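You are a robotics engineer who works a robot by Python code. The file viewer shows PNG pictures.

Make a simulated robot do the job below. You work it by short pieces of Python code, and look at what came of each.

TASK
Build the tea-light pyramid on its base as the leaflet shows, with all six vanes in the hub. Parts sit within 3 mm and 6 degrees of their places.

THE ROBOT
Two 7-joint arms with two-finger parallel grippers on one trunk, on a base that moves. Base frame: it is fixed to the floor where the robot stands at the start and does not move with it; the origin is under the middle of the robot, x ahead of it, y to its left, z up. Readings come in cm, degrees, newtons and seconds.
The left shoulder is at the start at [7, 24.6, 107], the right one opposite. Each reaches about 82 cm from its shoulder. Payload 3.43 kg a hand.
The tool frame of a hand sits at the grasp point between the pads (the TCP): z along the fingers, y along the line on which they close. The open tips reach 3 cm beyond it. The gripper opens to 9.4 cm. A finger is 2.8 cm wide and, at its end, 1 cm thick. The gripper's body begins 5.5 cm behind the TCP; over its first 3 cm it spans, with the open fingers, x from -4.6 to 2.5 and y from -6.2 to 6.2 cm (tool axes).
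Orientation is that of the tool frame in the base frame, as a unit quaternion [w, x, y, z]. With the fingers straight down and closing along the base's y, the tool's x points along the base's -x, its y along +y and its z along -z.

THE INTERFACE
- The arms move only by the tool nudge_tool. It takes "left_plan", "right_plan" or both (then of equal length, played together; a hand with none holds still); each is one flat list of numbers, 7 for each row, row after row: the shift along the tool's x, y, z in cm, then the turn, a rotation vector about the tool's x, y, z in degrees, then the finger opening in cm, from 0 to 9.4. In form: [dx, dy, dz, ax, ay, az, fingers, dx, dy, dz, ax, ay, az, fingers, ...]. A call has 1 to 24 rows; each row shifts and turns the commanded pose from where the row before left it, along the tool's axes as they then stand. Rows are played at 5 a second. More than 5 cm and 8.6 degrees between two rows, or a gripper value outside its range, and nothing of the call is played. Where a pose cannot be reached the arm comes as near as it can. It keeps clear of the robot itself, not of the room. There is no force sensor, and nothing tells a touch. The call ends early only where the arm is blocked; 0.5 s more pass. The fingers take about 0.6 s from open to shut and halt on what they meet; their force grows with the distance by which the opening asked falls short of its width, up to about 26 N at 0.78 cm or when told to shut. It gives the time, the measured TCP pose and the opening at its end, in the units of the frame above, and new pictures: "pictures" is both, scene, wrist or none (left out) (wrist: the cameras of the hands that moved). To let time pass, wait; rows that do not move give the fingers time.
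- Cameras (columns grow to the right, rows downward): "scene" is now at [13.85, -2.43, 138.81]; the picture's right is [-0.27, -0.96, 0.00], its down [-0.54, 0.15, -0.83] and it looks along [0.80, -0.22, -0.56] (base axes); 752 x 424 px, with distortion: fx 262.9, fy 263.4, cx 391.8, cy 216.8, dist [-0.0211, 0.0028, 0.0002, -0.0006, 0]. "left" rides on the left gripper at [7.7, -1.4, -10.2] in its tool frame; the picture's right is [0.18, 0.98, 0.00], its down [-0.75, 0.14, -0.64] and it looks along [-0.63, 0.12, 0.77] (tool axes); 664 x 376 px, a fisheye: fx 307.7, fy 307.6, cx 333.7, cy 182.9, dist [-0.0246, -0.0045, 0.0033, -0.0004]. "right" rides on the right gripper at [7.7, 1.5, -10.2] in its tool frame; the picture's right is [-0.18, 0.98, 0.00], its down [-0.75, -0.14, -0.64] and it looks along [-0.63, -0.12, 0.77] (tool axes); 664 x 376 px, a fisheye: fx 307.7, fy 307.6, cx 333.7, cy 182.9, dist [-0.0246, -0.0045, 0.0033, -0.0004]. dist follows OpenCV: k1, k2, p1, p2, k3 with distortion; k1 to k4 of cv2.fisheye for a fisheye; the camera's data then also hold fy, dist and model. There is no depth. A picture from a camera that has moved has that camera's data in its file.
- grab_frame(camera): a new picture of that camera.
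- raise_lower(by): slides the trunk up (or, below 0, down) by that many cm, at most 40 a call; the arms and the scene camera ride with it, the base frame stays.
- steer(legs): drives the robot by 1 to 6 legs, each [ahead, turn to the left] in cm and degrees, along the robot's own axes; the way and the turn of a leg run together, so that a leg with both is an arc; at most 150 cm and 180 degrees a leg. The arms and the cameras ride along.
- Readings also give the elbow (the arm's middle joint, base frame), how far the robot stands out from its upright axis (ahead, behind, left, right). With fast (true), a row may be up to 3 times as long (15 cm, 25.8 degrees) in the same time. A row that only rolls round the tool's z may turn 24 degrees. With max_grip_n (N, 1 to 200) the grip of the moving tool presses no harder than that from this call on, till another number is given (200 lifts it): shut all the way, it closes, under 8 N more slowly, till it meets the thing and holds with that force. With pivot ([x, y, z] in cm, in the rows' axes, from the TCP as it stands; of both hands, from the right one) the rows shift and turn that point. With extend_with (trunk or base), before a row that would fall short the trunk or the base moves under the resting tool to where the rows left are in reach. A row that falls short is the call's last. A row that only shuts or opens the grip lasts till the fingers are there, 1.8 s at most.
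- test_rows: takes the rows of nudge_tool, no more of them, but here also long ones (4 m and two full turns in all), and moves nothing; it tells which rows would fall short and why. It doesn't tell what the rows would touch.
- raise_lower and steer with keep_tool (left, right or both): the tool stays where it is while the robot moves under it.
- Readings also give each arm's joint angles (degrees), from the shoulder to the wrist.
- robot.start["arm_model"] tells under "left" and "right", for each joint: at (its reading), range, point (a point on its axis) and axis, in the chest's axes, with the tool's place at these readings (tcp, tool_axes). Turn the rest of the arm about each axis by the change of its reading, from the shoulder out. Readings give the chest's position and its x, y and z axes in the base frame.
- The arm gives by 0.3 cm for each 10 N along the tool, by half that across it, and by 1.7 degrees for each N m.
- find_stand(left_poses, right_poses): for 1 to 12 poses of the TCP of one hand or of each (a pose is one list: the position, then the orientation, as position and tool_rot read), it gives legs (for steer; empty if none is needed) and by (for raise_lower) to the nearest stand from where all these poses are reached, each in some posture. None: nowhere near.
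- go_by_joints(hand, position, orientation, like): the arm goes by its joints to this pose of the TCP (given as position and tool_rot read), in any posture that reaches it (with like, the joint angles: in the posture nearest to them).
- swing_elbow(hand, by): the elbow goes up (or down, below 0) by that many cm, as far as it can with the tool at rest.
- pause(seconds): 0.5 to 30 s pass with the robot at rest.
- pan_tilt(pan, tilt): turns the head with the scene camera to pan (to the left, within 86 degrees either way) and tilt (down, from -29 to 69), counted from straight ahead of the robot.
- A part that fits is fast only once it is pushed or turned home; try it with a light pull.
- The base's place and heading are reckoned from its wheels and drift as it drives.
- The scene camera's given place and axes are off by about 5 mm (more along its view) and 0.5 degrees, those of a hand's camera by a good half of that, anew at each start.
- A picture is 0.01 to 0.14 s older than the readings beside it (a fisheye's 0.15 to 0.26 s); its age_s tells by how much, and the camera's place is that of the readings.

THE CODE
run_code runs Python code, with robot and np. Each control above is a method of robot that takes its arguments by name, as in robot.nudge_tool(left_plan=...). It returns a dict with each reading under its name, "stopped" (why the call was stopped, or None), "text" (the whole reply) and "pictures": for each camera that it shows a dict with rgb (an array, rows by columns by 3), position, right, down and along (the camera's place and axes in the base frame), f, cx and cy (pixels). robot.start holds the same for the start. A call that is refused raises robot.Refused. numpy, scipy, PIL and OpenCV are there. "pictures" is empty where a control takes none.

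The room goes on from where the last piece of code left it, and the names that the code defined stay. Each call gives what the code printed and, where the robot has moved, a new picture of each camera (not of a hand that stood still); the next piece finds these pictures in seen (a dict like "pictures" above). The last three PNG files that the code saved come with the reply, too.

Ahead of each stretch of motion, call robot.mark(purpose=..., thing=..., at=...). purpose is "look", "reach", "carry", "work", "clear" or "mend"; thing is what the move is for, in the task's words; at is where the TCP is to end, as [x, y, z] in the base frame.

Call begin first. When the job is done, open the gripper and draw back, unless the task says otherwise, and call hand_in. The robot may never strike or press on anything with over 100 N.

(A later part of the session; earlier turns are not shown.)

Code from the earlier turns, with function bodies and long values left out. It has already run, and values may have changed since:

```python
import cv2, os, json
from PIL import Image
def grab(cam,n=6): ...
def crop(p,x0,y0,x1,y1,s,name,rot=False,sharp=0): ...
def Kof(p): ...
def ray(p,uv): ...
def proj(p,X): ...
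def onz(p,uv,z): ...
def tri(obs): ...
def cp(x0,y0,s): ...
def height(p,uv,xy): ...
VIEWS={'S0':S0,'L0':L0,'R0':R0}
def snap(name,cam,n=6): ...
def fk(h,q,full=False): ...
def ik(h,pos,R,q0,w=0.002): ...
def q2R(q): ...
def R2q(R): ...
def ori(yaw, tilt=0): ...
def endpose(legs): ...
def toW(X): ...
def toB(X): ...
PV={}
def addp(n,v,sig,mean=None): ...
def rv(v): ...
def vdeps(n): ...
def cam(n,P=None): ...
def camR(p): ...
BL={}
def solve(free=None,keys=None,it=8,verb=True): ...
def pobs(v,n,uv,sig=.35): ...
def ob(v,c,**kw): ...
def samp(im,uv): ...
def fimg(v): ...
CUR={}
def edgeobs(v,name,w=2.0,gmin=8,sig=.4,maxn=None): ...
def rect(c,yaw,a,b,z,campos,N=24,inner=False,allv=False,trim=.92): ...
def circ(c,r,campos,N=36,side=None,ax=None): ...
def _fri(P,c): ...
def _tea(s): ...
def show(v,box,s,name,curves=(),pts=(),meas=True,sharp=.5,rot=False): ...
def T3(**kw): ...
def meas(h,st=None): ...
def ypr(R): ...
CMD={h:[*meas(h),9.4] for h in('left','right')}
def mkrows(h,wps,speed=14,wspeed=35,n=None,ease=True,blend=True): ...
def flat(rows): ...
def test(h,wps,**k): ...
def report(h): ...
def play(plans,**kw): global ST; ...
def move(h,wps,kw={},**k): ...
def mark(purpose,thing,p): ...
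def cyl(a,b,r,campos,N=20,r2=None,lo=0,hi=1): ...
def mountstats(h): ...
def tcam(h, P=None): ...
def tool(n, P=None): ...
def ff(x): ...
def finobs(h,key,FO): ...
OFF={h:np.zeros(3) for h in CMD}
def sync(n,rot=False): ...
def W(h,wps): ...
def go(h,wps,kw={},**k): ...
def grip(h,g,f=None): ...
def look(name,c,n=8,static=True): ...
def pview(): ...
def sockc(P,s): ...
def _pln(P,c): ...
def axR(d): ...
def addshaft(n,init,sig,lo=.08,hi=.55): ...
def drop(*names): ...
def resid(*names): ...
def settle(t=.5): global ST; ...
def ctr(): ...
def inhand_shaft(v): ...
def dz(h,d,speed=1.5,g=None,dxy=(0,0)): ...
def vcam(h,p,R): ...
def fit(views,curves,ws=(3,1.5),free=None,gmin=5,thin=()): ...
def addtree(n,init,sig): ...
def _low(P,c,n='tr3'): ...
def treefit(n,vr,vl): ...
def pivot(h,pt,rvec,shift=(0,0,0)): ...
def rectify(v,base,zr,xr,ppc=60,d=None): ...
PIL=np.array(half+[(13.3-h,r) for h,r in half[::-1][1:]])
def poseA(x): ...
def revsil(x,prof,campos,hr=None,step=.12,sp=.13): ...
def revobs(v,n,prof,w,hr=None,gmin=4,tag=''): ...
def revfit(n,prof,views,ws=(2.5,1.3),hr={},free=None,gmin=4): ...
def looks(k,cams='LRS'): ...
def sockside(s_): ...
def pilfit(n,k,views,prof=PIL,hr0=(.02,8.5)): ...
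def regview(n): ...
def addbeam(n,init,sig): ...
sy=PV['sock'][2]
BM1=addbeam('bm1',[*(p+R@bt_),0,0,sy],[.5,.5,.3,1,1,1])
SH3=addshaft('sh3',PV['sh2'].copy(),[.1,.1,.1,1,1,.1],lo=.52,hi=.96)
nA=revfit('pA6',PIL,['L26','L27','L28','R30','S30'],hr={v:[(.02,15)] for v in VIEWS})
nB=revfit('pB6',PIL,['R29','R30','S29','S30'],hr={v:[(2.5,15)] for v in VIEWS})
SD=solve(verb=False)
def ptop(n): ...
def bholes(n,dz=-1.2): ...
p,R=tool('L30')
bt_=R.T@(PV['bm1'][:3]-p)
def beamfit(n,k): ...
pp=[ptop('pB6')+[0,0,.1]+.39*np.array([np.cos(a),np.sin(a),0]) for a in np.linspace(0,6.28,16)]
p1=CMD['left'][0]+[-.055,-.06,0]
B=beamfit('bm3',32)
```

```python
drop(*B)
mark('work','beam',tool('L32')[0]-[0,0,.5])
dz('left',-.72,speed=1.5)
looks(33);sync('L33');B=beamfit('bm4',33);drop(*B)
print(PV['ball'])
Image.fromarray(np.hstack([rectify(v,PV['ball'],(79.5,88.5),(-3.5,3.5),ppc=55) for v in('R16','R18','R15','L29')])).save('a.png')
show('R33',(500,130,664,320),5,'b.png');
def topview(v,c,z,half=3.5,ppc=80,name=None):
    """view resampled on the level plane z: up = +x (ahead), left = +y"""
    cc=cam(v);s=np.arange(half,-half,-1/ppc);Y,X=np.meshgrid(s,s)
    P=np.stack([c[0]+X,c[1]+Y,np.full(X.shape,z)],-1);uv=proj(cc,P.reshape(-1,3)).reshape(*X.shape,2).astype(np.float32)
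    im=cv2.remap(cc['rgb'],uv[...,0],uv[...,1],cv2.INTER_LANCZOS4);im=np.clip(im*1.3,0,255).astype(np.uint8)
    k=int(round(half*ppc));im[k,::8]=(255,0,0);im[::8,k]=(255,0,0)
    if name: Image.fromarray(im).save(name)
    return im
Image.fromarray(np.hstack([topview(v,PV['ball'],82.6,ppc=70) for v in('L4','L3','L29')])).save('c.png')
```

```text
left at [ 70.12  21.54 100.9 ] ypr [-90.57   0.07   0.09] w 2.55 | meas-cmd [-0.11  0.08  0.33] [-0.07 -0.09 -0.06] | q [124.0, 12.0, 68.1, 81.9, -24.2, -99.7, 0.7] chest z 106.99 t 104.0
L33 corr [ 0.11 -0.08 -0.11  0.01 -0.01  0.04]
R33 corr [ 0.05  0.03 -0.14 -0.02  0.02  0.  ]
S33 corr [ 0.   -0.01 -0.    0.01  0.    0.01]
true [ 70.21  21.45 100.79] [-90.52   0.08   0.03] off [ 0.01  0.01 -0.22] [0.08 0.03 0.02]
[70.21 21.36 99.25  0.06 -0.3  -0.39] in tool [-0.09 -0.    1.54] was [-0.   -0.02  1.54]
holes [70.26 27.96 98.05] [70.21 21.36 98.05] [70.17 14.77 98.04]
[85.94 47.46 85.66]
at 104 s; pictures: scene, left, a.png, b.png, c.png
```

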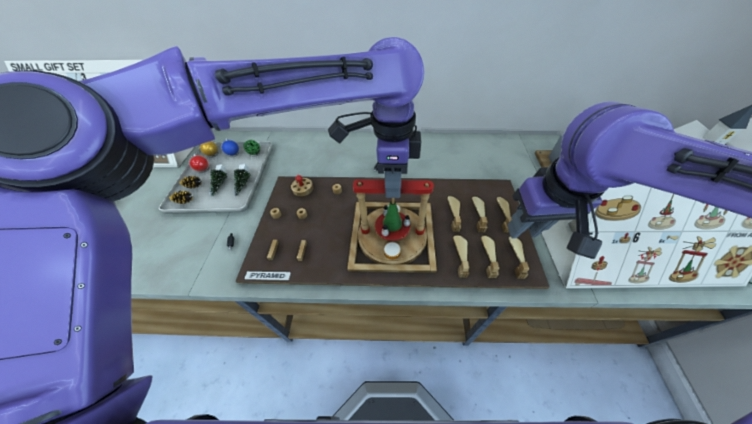

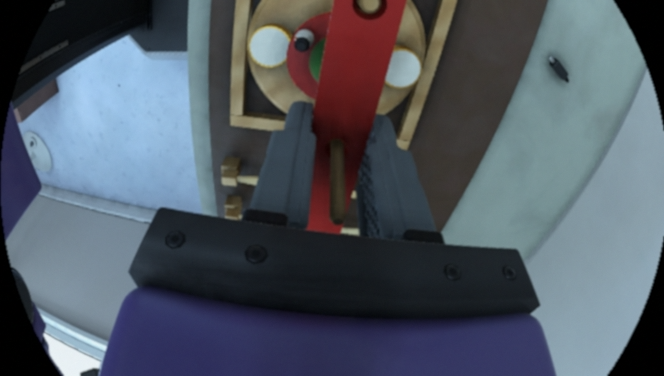

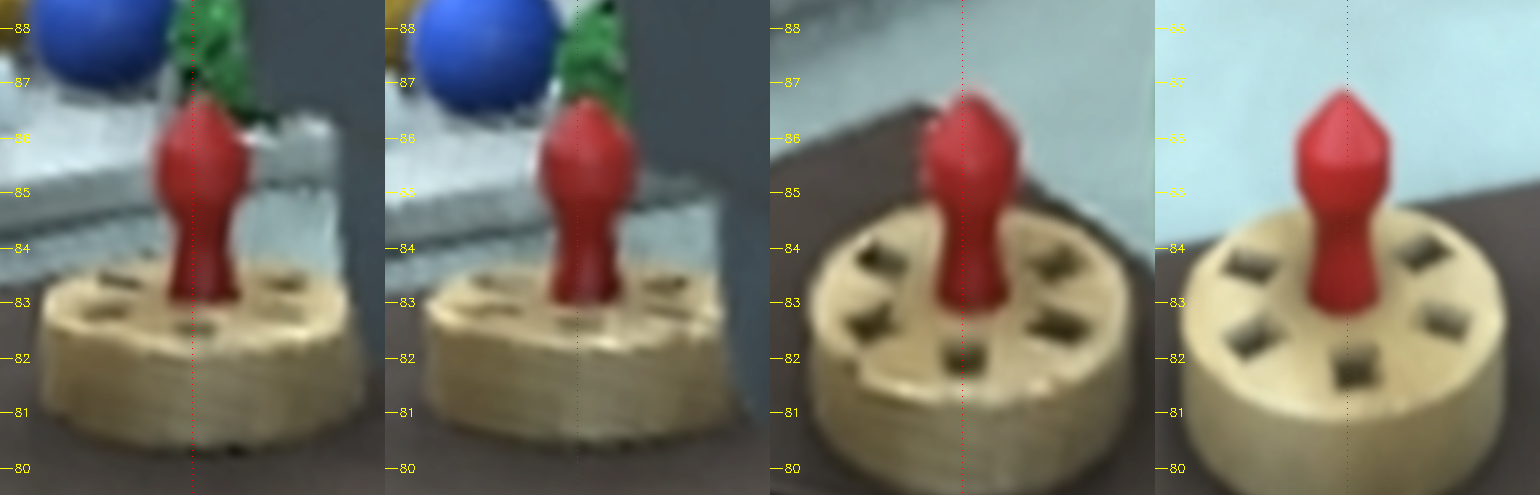

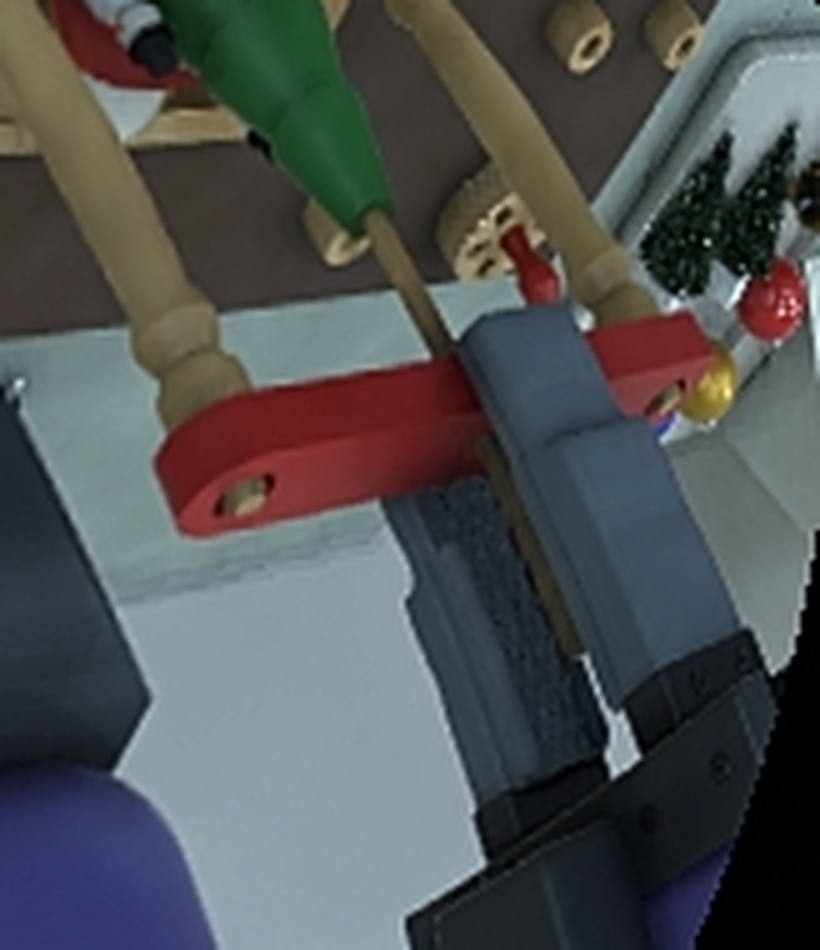

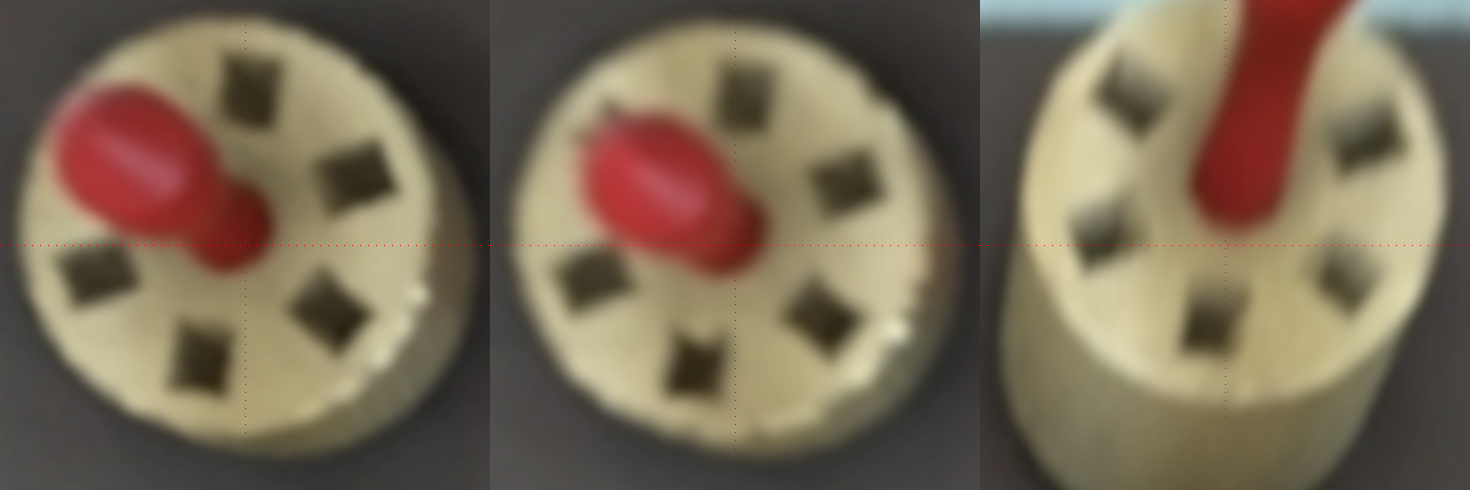

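```python
addp('hbs',[2.9,2.0,1.9,.47,.36],[.2,.2,.2,.1,.1])  # radius, thickness, slot radius, slot half length (radial), half width
def hubfr(x): return x[:3],rv([x[3],x[4],0])@rv([0,0,x[5]])
def addhub(n,init,sig):
    addp(n,init,sig)
    def rim(P,c):
        o,A=hubfr(P[n]);s=P['hbs'];X,T,V=circ(o,s[0],c,N=48,side='far',ax=A);return X,T,V
    def low(P,c):
        o,A=hubfr(P[n]);s=P['hbs'];b=o-A[:,2]*s[1];X,T,V=circ(b,s[0],c,N=48,side='near',ax=A)
        v=c-b;v=v-A[:,2]*(v@A[:,2]);D=np.linalg.norm(v);return X,T,((X-b)@v/D/s[0]>s[0]/D+.1)
    def side(P,c):
        o,A=hubfr(P[n]);s=P['hbs'];X,T,V=cyl(o,o-A[:,2]*s[1],s[0],c,N=5,lo=.15,hi=.85);v=c-o;v=v-A[:,2]*(v@A[:,2]);return X,T,V&(np.linalg.norm(v)>2*s[0])
    def slots(ks):
        def f(P,c):
            o,A=hubfr(P[n]);s=P['hbs'];t=np.array([-.5,0,.5]);L=[];T=[]
            for sg in(1,-1):
                L+=[[s[2]+sg*s[3],u*s[4],0] for u in t]+[[s[2]+u*s[3],sg*s[4],0] for u in t];T+=[[0,1,0]]*3+[[1,0,0]]*3
            L=np.array(L);T=np.array(T,float);Zs=[A@rv([0,0,60*k]) for k in ks]
            return np.vstack([L@Z.T+o for Z in Zs]),np.vstack([T@Z.T for Z in Zs]),np.ones(12*len(ks),bool)
        return f
    CUR[n+'r']=([n,'hbs'],rim);CUR[n+'l']=([n,'hbs'],low);CUR[n+'s']=([n,'hbs'],side)
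    for k in range(6): CUR[n+'_%d'%k]=([n,'hbs'],slots([k]))
    return [n+'r',n+'l',n+'s']+[n+'_%d'%k for k in range(6)]
H0=addhub('hb0',[86.0,47.55,82.95,0,0,-10],[.5,.5,.3,.1,.1,5])
SD=fit(['L3','L4','L29','L28','L21','R15'],H0,(2,1.3),free=['hb0','hbs'])
print(PV['hb0'],PV['hbs'],SD['hb0'])
p=tool('L33')[0];OFF['left']=np.array([-.04,-.03,-.06])
mark('clear','beam',p+[0,0,7.5])
go('left',[(p,None,0)],speed=3);grip('left',3.8)
go('left',[(p+[0,0,7.2],None,4.6)],speed=11,ease=False)
hb=PV['hb0'];Rh=ori(-40);gp=np.r_[hb[:2],84.3]
wp=[(p+[2,4,8],ori(-84),5.5),([82,41,103],ori(-56),7.4),(gp+[-.3,-.5,10],ori(-42),7.6),(gp+[0,0,5.5],Rh,7.6)]
test('left',W('left',wp+[(gp,None,None)]),speed=18)
mark('reach','hub',gp)
go('left',wp,speed=15,wspeed=38)
looks(34);sync('L34')
show('L34',(250,40,430,200),6,'a.png',H0);show('R34',(500,130,664,320),5,'b.png',['sh3']);
```

```text
[ 86.06  47.5   83.1   -0.06   0.06 -10.11] [2.89 1.7  1.91 0.48 0.39] [0.01 0.   0.01 0.09 0.09 0.17]
left at [ 70.11  21.54 100.9 ] ypr [-90.57   0.07   0.09] w 2.55 | meas-cmd [-0.07  0.11  0.17] [-0.07 -0.09 -0.06] | q [124.0, 12.1, 68.1, 81.9, -24.3, -99.7, 0.7] chest z 106.87 t 104.8
left at [ 70.18  21.44 100.69] ypr [-90.57   0.09  -0.07] w 3.75 | meas-cmd [ 0.01  0.01 -0.04] [-0.09  0.07 -0.06] | q [124.0, 12.0, 68.1, 82.0, -24.3, -99.6, 0.7] chest z 106.87 t 105.5
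left at [ 70.3   21.61 108.07] ypr [-90.57   0.16   0.02] w 4.57 | meas-cmd [0.13 0.19 0.14] [-0.16 -0.02 -0.06] | q [129.7, 10.1, 69.9, 74.6, -13.8, -110.3, 2.3] chest z 106.85 t 106.8
15 rows, max 3.44 5.0
every row is in reach
left at [86.21 47.54 89.85] ypr [-40.13  -0.05  -0.16] w 7.55 | meas-cmd [0.19 0.07 0.11] [-0.09  0.14 -0.13] | q [108.3, 23.0, 51.2, 50.6, -28.3, -93.6, 5.6] chest z 107.21 t 110.5
L34 corr [-0.03 -0.08 -0.09  0.09 -0.07  0.01]
R34 corr [ 0.07  0.04 -0.14 -0.03  0.03  0.  ]
S34 corr [-0.02 -0.01 -0.02  0.01 -0.02 -0.  ]
true [86.19 47.47 89.79] [-40.11   0.09  -0.09] off [-0.17 -0.01 -0.05] [0.12 0.01 0.11]
at 111 s; pictures: scene, left, a.png, b.png
```

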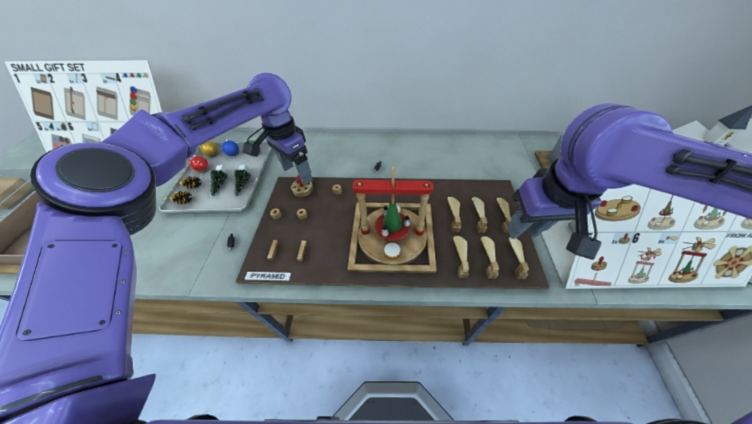

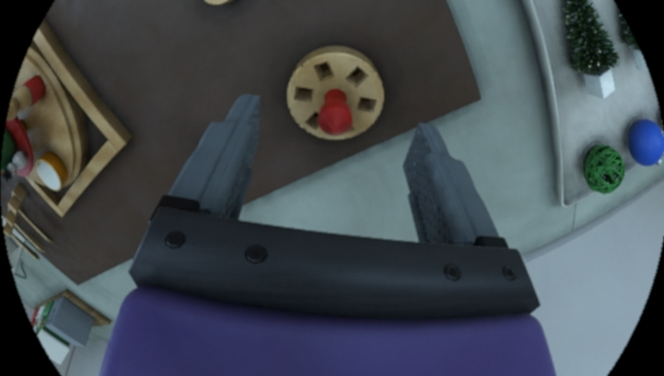

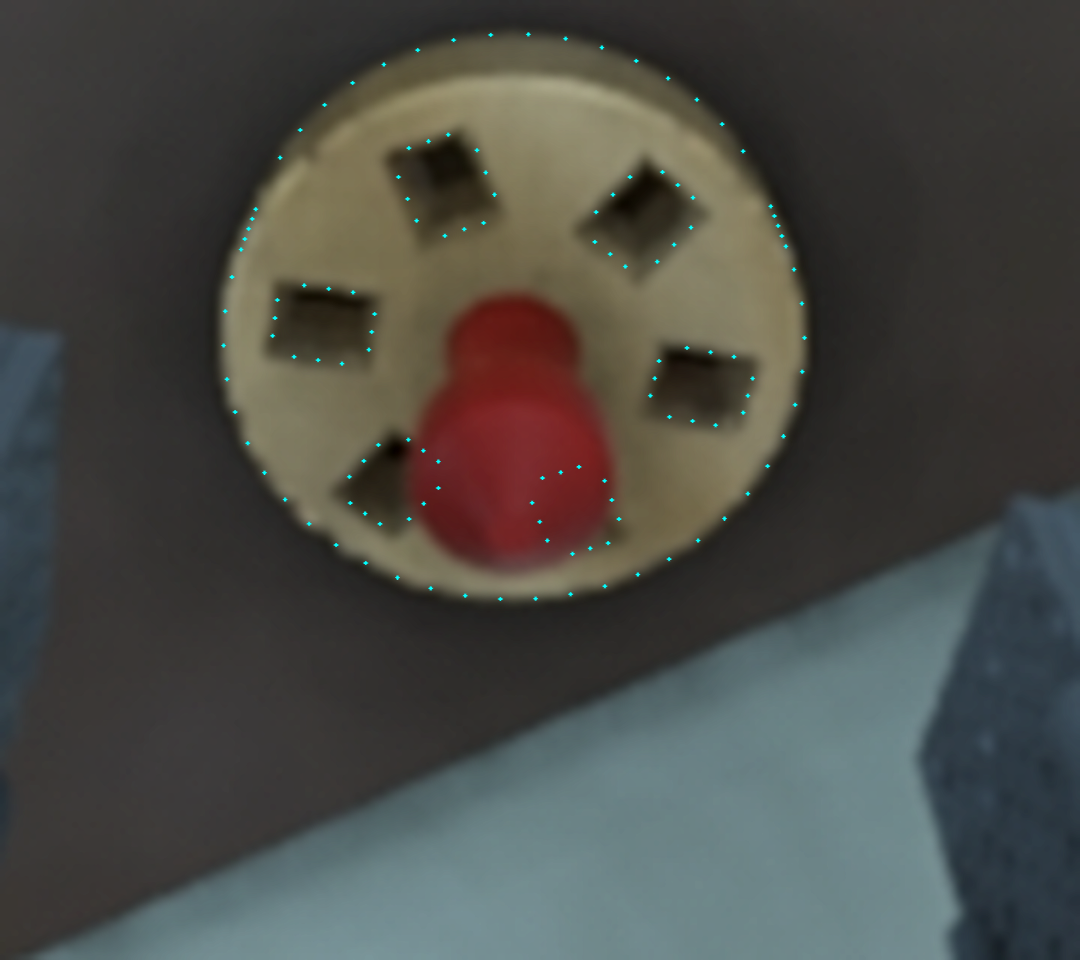

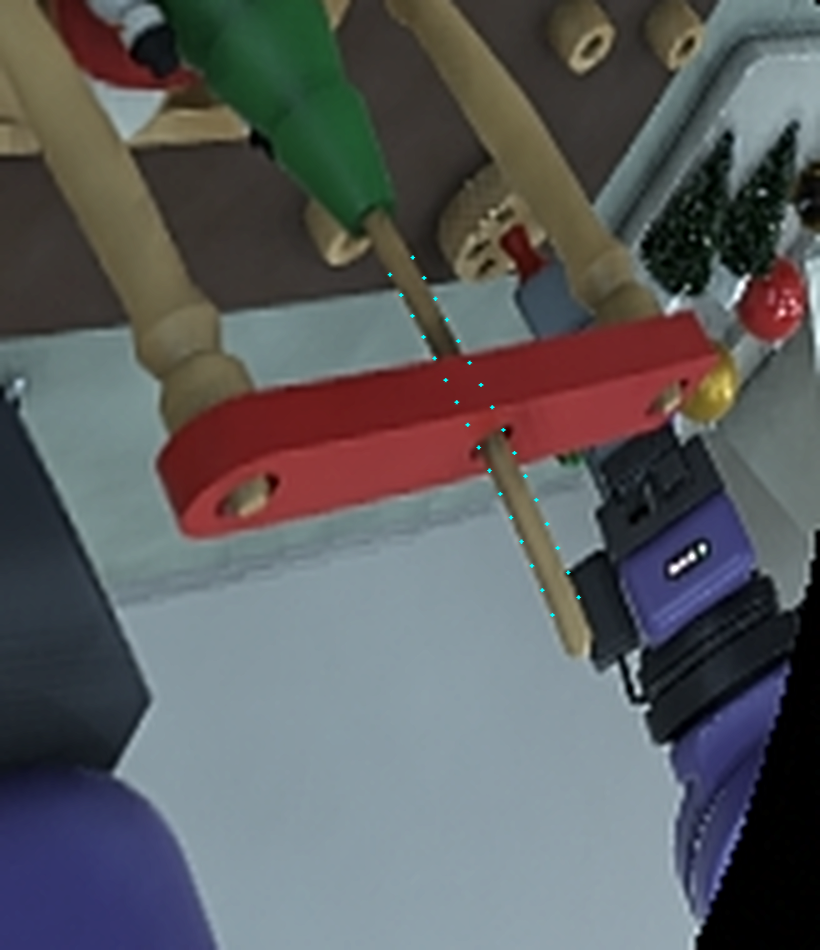

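```python
SD=fit(['L34'],H0[:1]+H0[3:],(2,1.3),free=['hb0','hbs','v_L34']);hb=PV['hb0'];print(hb,PV['hbs']);sync('L34')
gp=np.r_[hb[:2],84.35]
go('left',[(gp,Rh,6.8)],speed=7);grip('left',0,16)
ht=Rh.T@(hb[:3]-gp);dyaw=(30+PV['sock'][2])-hb[5];Rp=ori(-40+dyaw);print(dyaw)
tg=np.r_[PV['sh3'][3:5],106.5]-Rp@ht
wp=[(gp+[0,0,3],None,0),([83,43,99],ori(-29),0),([77.5,34,107.5],ori(-14),0),(tg+[1.5,2.5,.6],ori(-3),0),(tg,Rp,0)]
test('left',W('left',wp+[(tg-[0,0,3],None,0)]),speed=14)
mark('carry','hub',tg-[0,0,2.3])
go('left',wp,speed=14)
looks(35);sync('L35')
p,R=tool('L35');H1=addhub('hb1',[*(p+R@ht),0,0,hb[5]+dyaw],[.5,.5,.3,1,1,3])
show('L35',(230,60,450,230),6,'a.png',H1);show('R35',(560,200,664,320),8,'b.png',H1+['sh3']);show('S35',(355,120,435,200),12,'c.png',H1+['sh3']);
```

```text
[ 86.06  47.49  83.1   -0.04   0.11 -10.05] [2.89 1.71 1.91 0.49 0.4 ]
true [86.19 47.49 89.78] [-40.11   0.1   -0.1 ] off [-0.17 -0.02 -0.04] [0.14 0.01 0.11]
left at [86.05 47.52 84.4 ] ypr [-40.23  -0.31   0.09] w 6.86 | meas-cmd [0.15 0.05 0.09] [ 0.27  0.18 -0.23] | q [103.8, 22.4, 49.1, 50.8, -31.3, -86.4, 3.0] chest z 107.21 t 112.5
left at [86.05 47.54 84.36] ypr [-40.23  -0.31   0.09] w 5.68 | meas-cmd [0.16 0.06 0.05] [ 0.27  0.18 -0.23] | q [103.8, 22.3, 49.1, 50.7, -31.3, -86.4, 3.0] chest z 107.21 t 113.3
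39.55015752237565
19 rows, max 2.74 3.03
every row is in reach
left at [ 70.12  21.74 107.75] ypr [-0.49  0.08  0.24] w 5.68 | meas-cmd [0.02 0.17 0.04] [ 0.24 -0.08 -0.04] | q [142.5, 3.2, 50.8, 75.8, -0.6, -98.1, 77.2] chest z 107.19 t 117.3
L35 corr [-0.05 -0.07 -0.04 -0.04 -0.04  0.02]
R35 corr [ 0.06  0.06 -0.14 -0.03  0.03  0.  ]
S35 corr [-0.01 -0.01 -0.01  0.   -0.02  0.  ]
true [ 70.08  21.67 107.72] [-0.49  0.1   0.09] off [ 0.02 -0.1  -0.02] [-0.09  0.1   0.04]
at 118 s; pictures: scene, left, a.png, b.png, c.png
```

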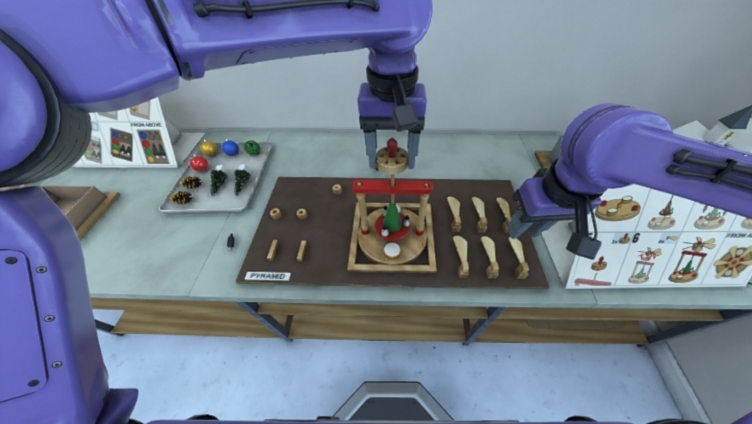

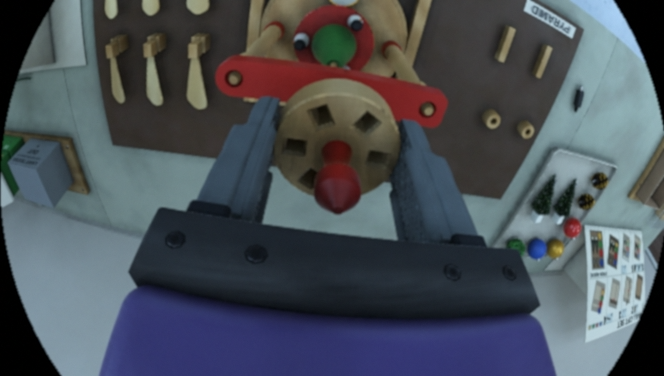

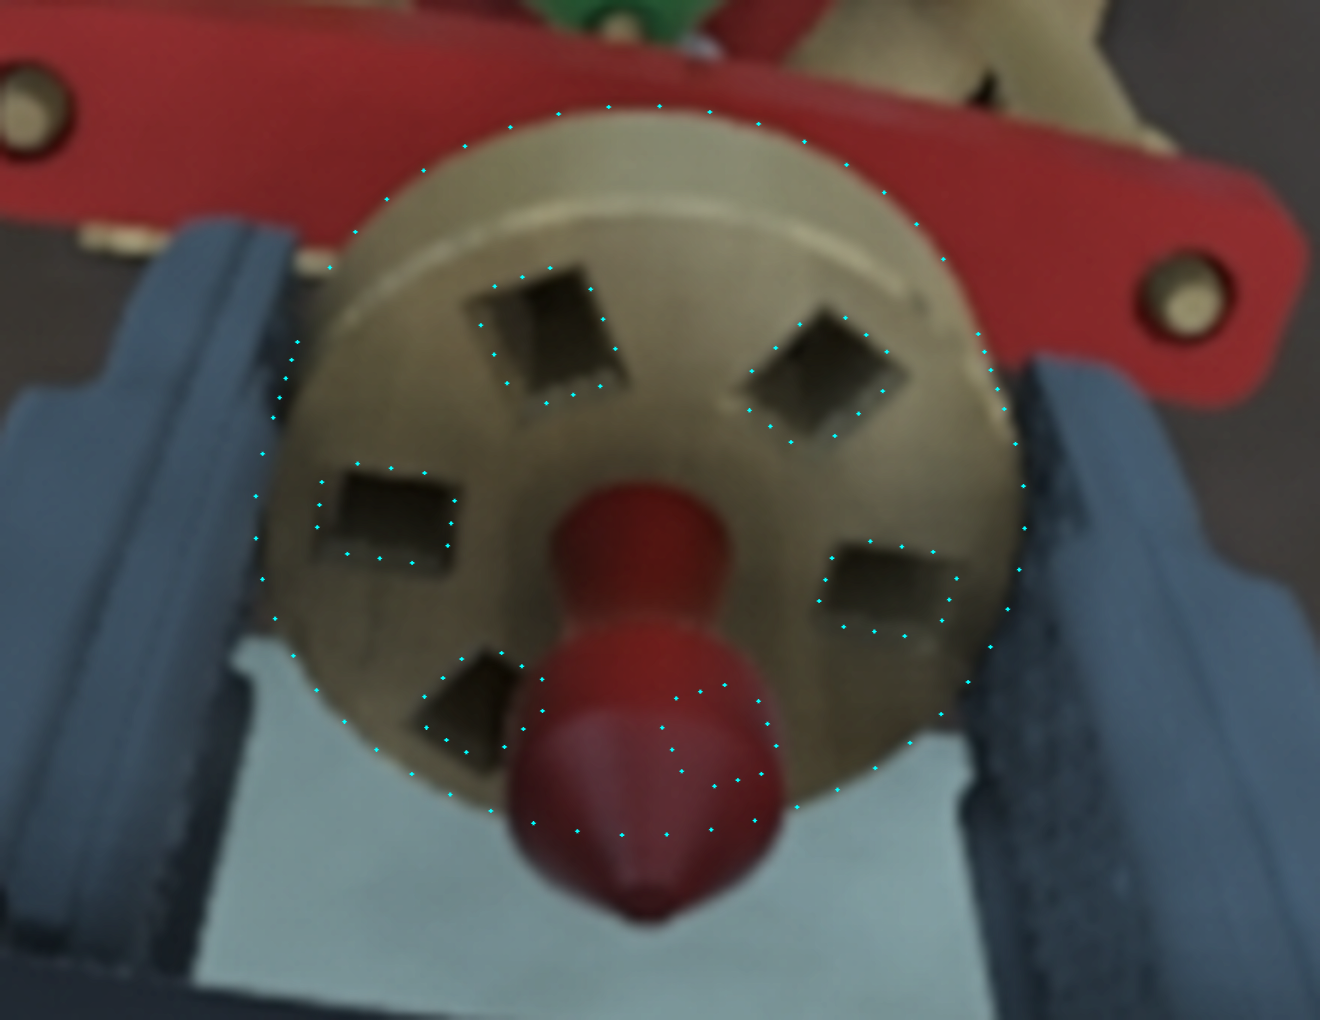

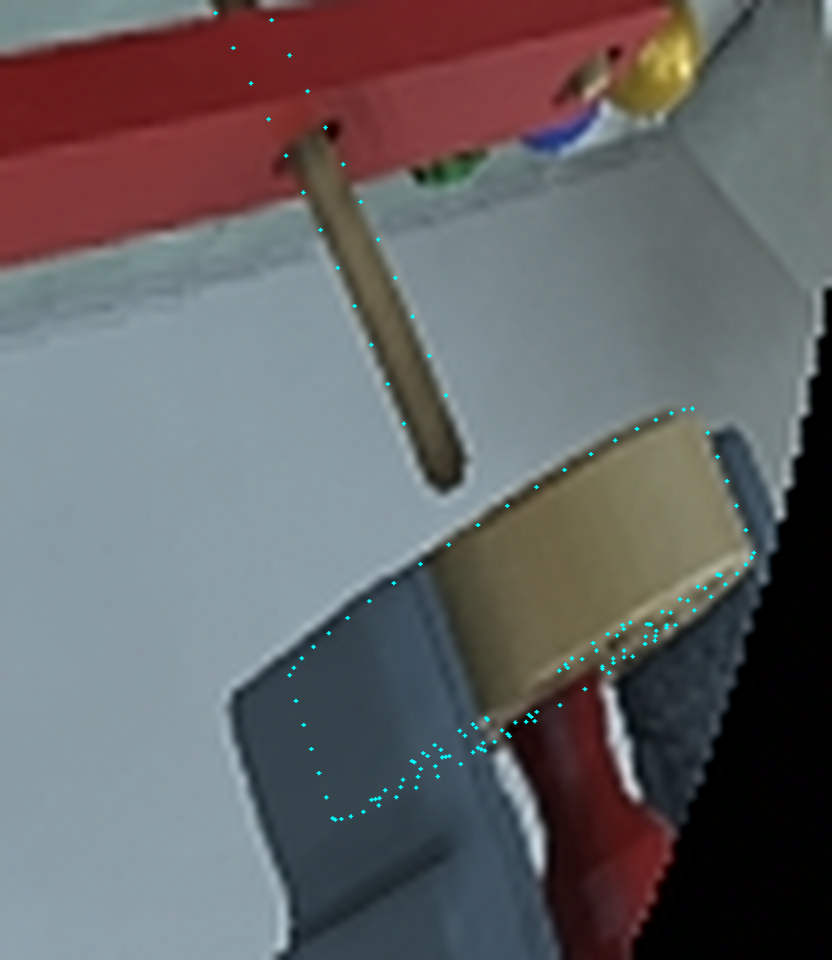

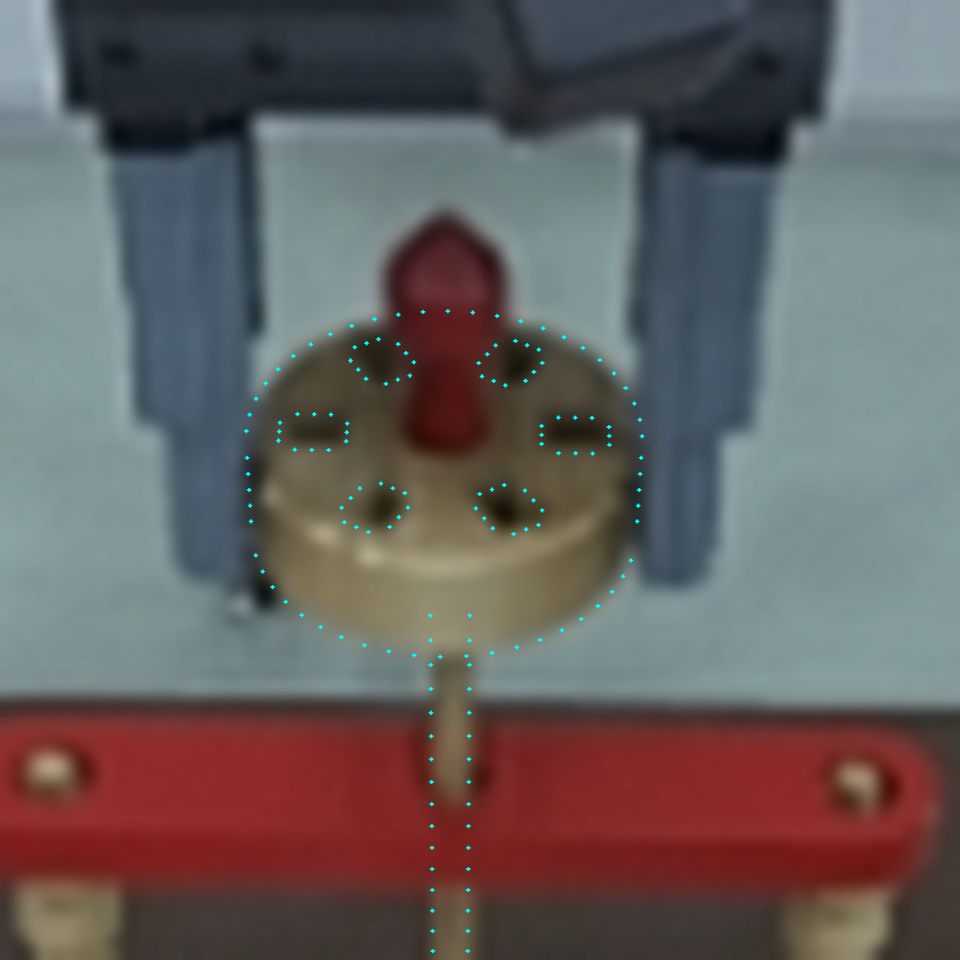

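```python
def fingermask(v,hv,pad=.1):
    """outline of the fingers of the hand of view hv, as seen in view v"""
    p,R=tool(hv);w=VIEWS[hv]['st'][VIEWS[hv]['cam']+'_width']/2;out=[]
    for s in(1,-1):
        for (z0,z1,t0,t1) in((1,3+pad,-.0,1.15),(-5.5,1.1,-.2,2.0)):
            pts=np.array([p+R@[a,s*(w+b_),z] for a in(-1.4-pad,1.4+pad) for b_ in(t0,t1) for z in(z0,z1)])
            out.append(cv2.convexHull(proj(cam(v),pts).astype(np.float32))[:,0])
    return out
for v in('L35','R35','S35'): VIEWS[v]['mask']=fingermask(v,'L35');BL.pop(('e',v,'teaF'),None)
VIEWS['L35']['mask'].append(np.array([(320,142),(352,142),(362,195),(338,216),(313,195)],np.float32))
SH4=addshaft('sh4',PV['sh3'].copy(),[.03,.03,.1,1,1,.1],lo=.8,hi=.97)
CUR['sh4b']=(['sh4','sh0'],lambda P,c:cyl(P['sh4'][:3],P['sh4'][3:6],P['sh0'][6],c,N=8,lo=.5,hi=.62))
fit(['R35','S34','R34'],['sh4','sh4b'],(2,1.3),free=['sh4'],thin=['sh4','sh4b'])
BM5=addbeam('bm5',[*PV['sock'][:2],99.25,0,0,sy],[.3,.3,.2,.5,.5,1])
VIEWS['L35']['mask'].append(cv2.convexHull(proj(cam('L35'),np.vstack([circ(PV['hb1'][:3]-[0,0,d],3.0,np.zeros(3))[0] for d in(0,1.8)])).astype(np.float32))[:,0])
fit(['L35','R35','R34','S34'],BM5[:1],(2.5,1.3),free=['bm5']);fit(['L35'],[BM5[1],BM5[3]],(2,),free=['bm5'])
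VIEWS['L35']['mask'].pop()
fit(['L35'],H1,(3,2,1.3),free=['hb1'],gmin=3);fit(['R35','S35'],H1[:3],(2,1.3),free=['hb1','hbs'])
SD=solve(verb=False)
o,A=hubfr(PV['hb1']);print('hub',PV['hb1'],SD['hb1'],PV['hbs'],'bottom',o-A[:,2]*1.8);print('shaft',PV['sh4'],SD['sh4']);print('beam',PV['bm5']);sync('L35')
show('L35',(210,40,460,230),5,'a.png',H1+BM5);show('R35',(560,200,664,320),8,'b.png',H1[:3]+['sh4']);
```

```text
hub [ 70.13  21.71 106.43  -0.46  -0.01  29.69] [0.03 0.02 0.03 0.27 0.22 0.2 ] [2.88 1.72 1.91 0.5  0.4 ] bottom [ 70.13  21.7  104.63]
shaft [ 70.27  21.56  85.85  70.24  21.51 103.5 ] [0.03 0.03 0.1  0.04 0.04 0.1 ]
beam [70.23 21.5  99.26  0.01 -0.43 -0.41]
true [ 70.07  21.68 107.73] [-0.49  0.1   0.08] off [ 0.02 -0.11 -0.02] [-0.08  0.1   0.04]
at 118 s; pictures: a.png, b.png
```

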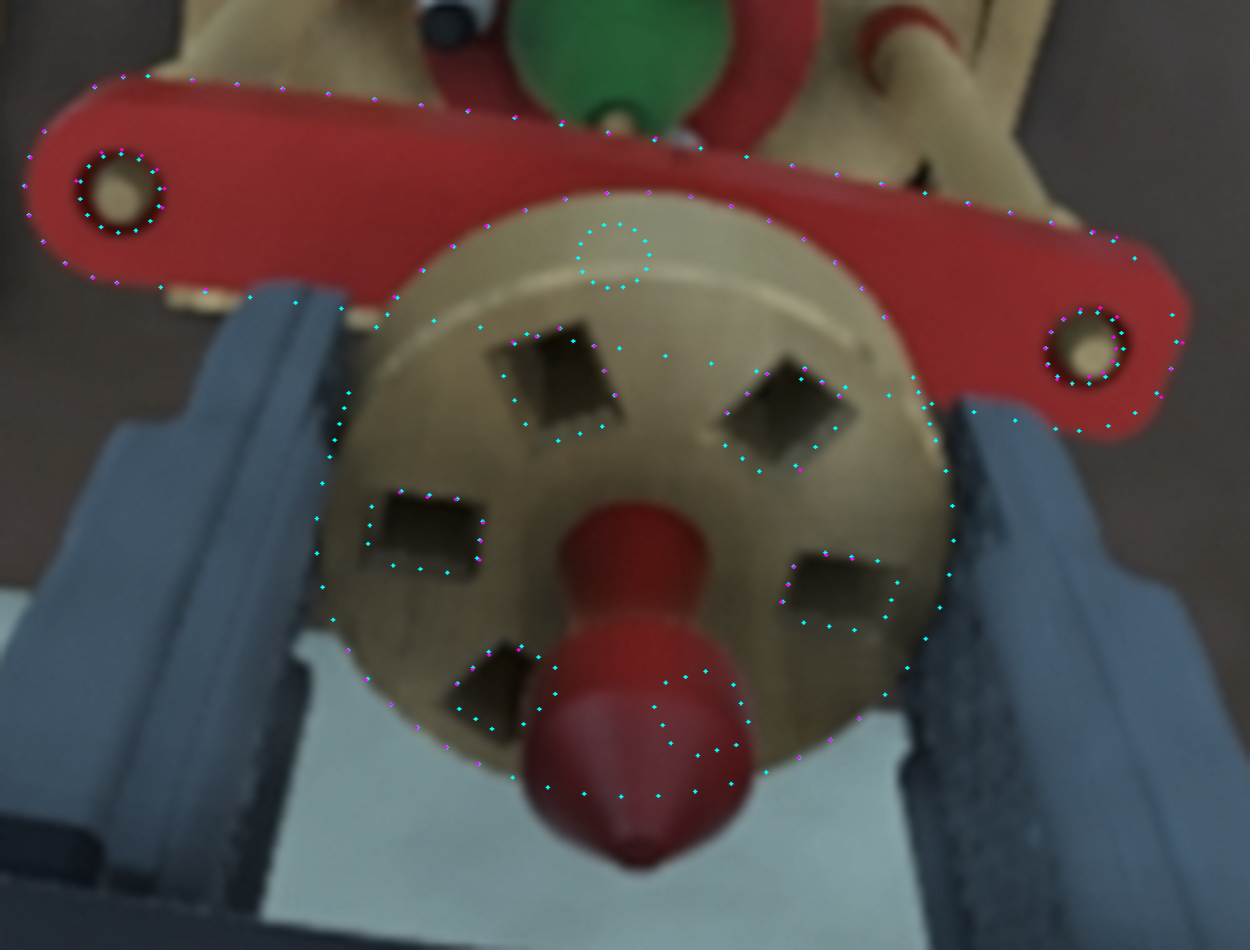

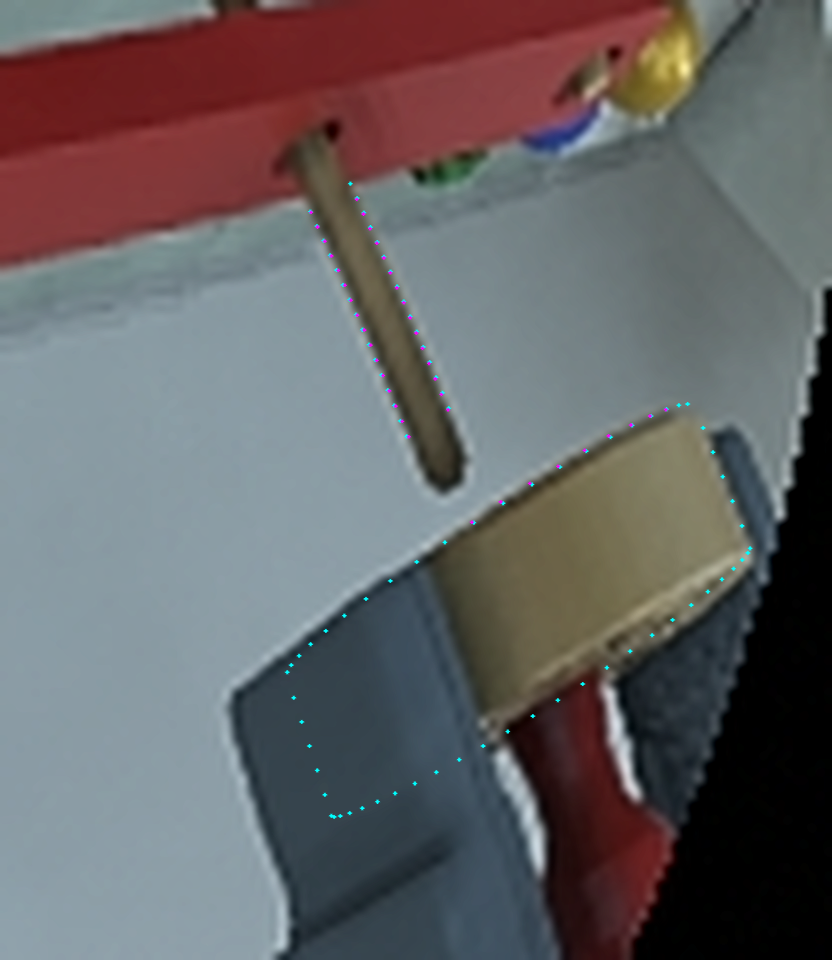

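```python
p,R=tool('L35');ht=R.T@(PV['hb1'][:3]-p)
p1=CMD['left'][0]+[.11,-.19,0]
move('left',[(p1-[0,0,.3],None,0),(p1-[0,0,1.75],None,0)],speed=1.8)
looks(36,'LR');sync('L36')
def hubhand(n,k):
    L='L%d'%k;p,R=tool(L);H=addhub(n,[*(p+R@ht),0,0,29.7],[.3,.3,.3,2,2,3]);VIEWS[L]['mask']=VIEWS['L35']['mask']
    fit([L],H,(3,2,1.3),free=[n],gmin=3);print(PV[n],'in tool',R.T@(PV[n][:3]-p),'was',ht);return H
H=hubhand('hb2',36)
show('R36',(560,200,664,320),8,'b.png',H[:3]+['sh4']);
```

```text
left at [ 70.33  21.46 106.02] ypr [-0.49  0.1   0.13] w 5.68 | meas-cmd [0.12 0.08 0.06] [ 0.13 -0.1  -0.04] | q [141.4, 2.9, 50.2, 77.0, -2.3, -95.1, 76.2] chest z 107.19 t 119.8
L36 corr [-0.08  0.04 -0.03 -0.   -0.03 -0.04]
R36 corr [ 0.04  0.02 -0.13 -0.01  0.03 -0.  ]
true [ 70.25  21.49 105.99] [-0.52  0.1   0.1 ] off [-0.04 -0.11 -0.03] [-0.1   0.1   0.07]
[ 70.3   21.52 104.73  -0.79   0.36  29.55] in tool [-0.04  0.03  1.27] was [-0.06  0.03  1.3 ]
at 120 s; pictures: scene, left, b.png
```

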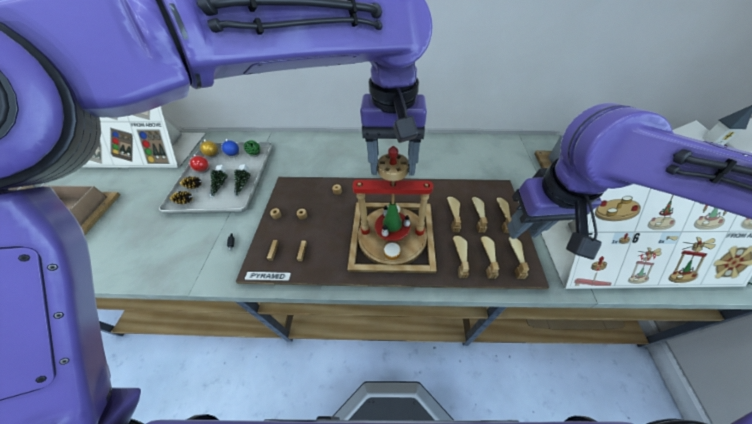

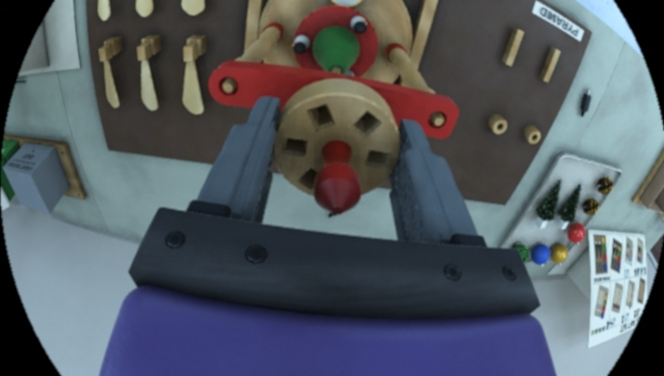

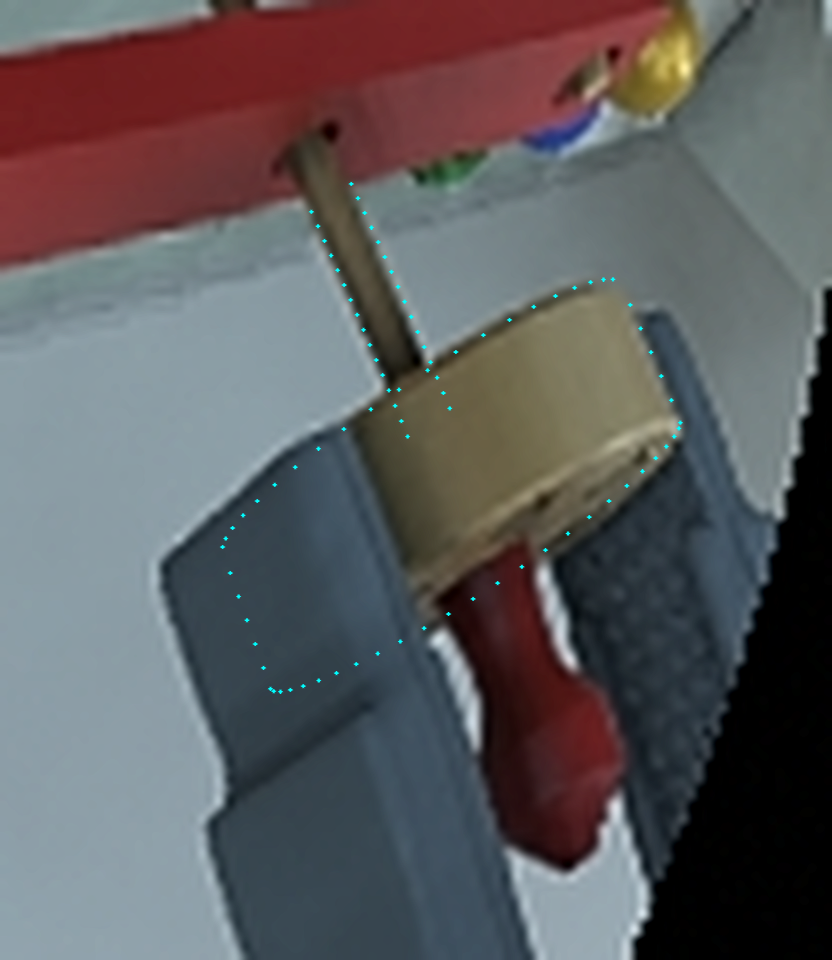

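```python
dz('left',-.75,speed=1.5,dxy=(-.04,0))
looks(37,'LR');sync('L37');H=hubhand('hb3',37)
```

```text
left at [ 70.19  21.41 105.38] ypr [-0.49  0.1   0.13] w 5.68 | meas-cmd [0.02 0.03 0.17] [ 0.13 -0.1  -0.04] | q [141.4, 3.0, 49.9, 78.2, -3.1, -93.7, 75.9] chest z 107.19 t 121.6
L37 corr [-0.03  0.14 -0.06  0.04 -0.02 -0.02]
R37 corr [ 0.04  0.02 -0.13 -0.01  0.03 -0.  ]
true [ 70.17  21.49 105.3 ] [-0.5   0.08  0.1 ] off [-0.   -0.11 -0.09] [-0.1   0.08  0.05]
[ 70.22  21.53 104.02  -0.65   0.2   29.76] in tool [-0.05  0.04  1.27] was [-0.06  0.03  1.3 ]
at 122 s; pictures: scene, left
```

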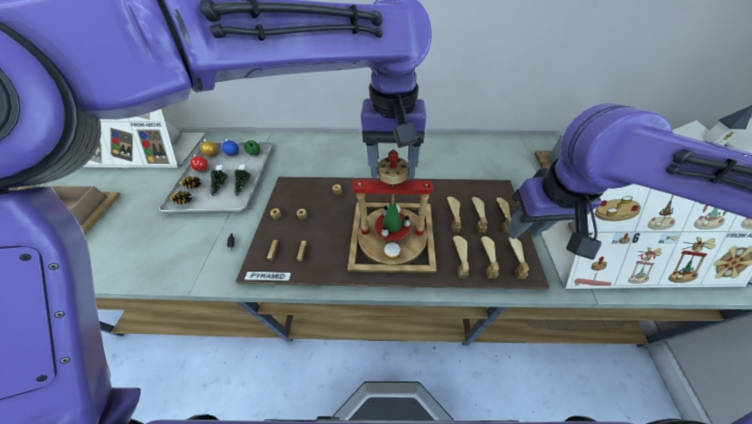

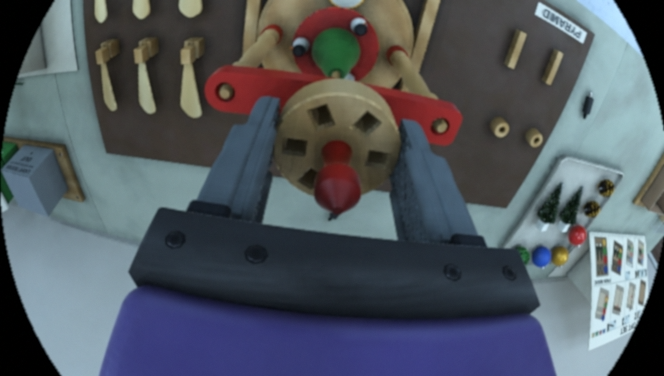

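```python
mark('work','hub',tool('L37')[0])
dz('left',-.35,speed=1.5)
looks(38,'LR');sync('L38');H=hubhand('hb4',38)
```

```text
left at [ 70.17  21.5  105.04] ypr [-0.49  0.1   0.13] w 5.68 | meas-cmd [0.   0.12 0.18] [ 0.13 -0.1  -0.04] | q [141.2, 2.9, 49.8, 78.2, -3.3, -93.2, 75.8] chest z 107.2 t 122.8
L38 corr [-0.   -0.02  0.09 -0.04 -0.03 -0.01]
R38 corr [ 0.04  0.02 -0.13 -0.01  0.01  0.01]
true [ 70.16  21.46 105.13] [-0.5   0.2   0.07] off [ 0.01 -0.08 -0.27] [-0.07  0.2   0.05]
[ 70.21  21.5  103.85  -0.85   0.2   29.69] in tool [-0.04  0.04  1.27] was [-0.06  0.03  1.3 ]
at 123 s; pictures: scene
```

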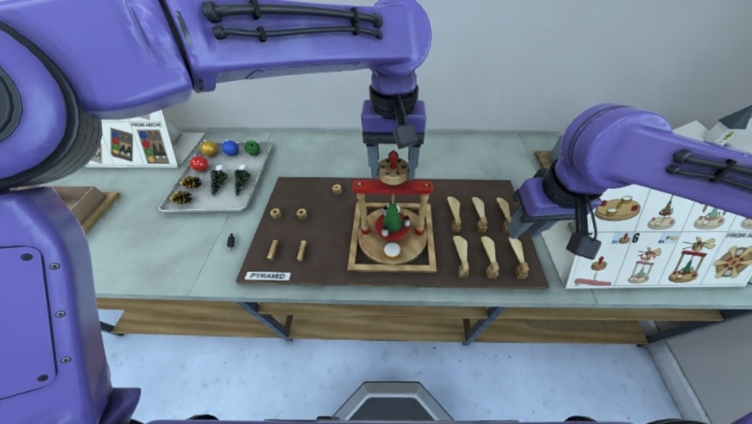

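```python
dz('left',-.25,speed=1.5)
looks(39,'LR');sync('L39');H=hubhand('hb5',39)
a=np.hstack([VIEWS[v]['rgb'][200:320,560:664] for v in('R38','R39')]);crop(a,0,0,208,120,7,'a.png')
```

```text
left at [ 70.16  21.56 105.06] ypr [-0.49  0.23  0.03] w 5.68 | meas-cmd [-0.    0.18  0.45] [ 0.03 -0.23 -0.04] | q [140.6, 3.7, 50.8, 78.3, -4.3, -93.8, 76.6] chest z 107.0 t 124.0
L39 corr [-0.05 -0.01  0.06 -0.01 -0.07 -0.01]
R39 corr [-0.    0.08  0.14 -0.02 -0.03  0.02]
true [ 70.14  21.49 105.12] [-0.48  0.26 -0.03] off [ 0.03 -0.11 -0.51] [0.03 0.26 0.03]
[ 70.19  21.52 103.84  -1.05   0.1   29.67] in tool [-0.05  0.03  1.28] was [-0.06  0.03  1.3 ]
at 124 s; pictures: scene, a.png
```

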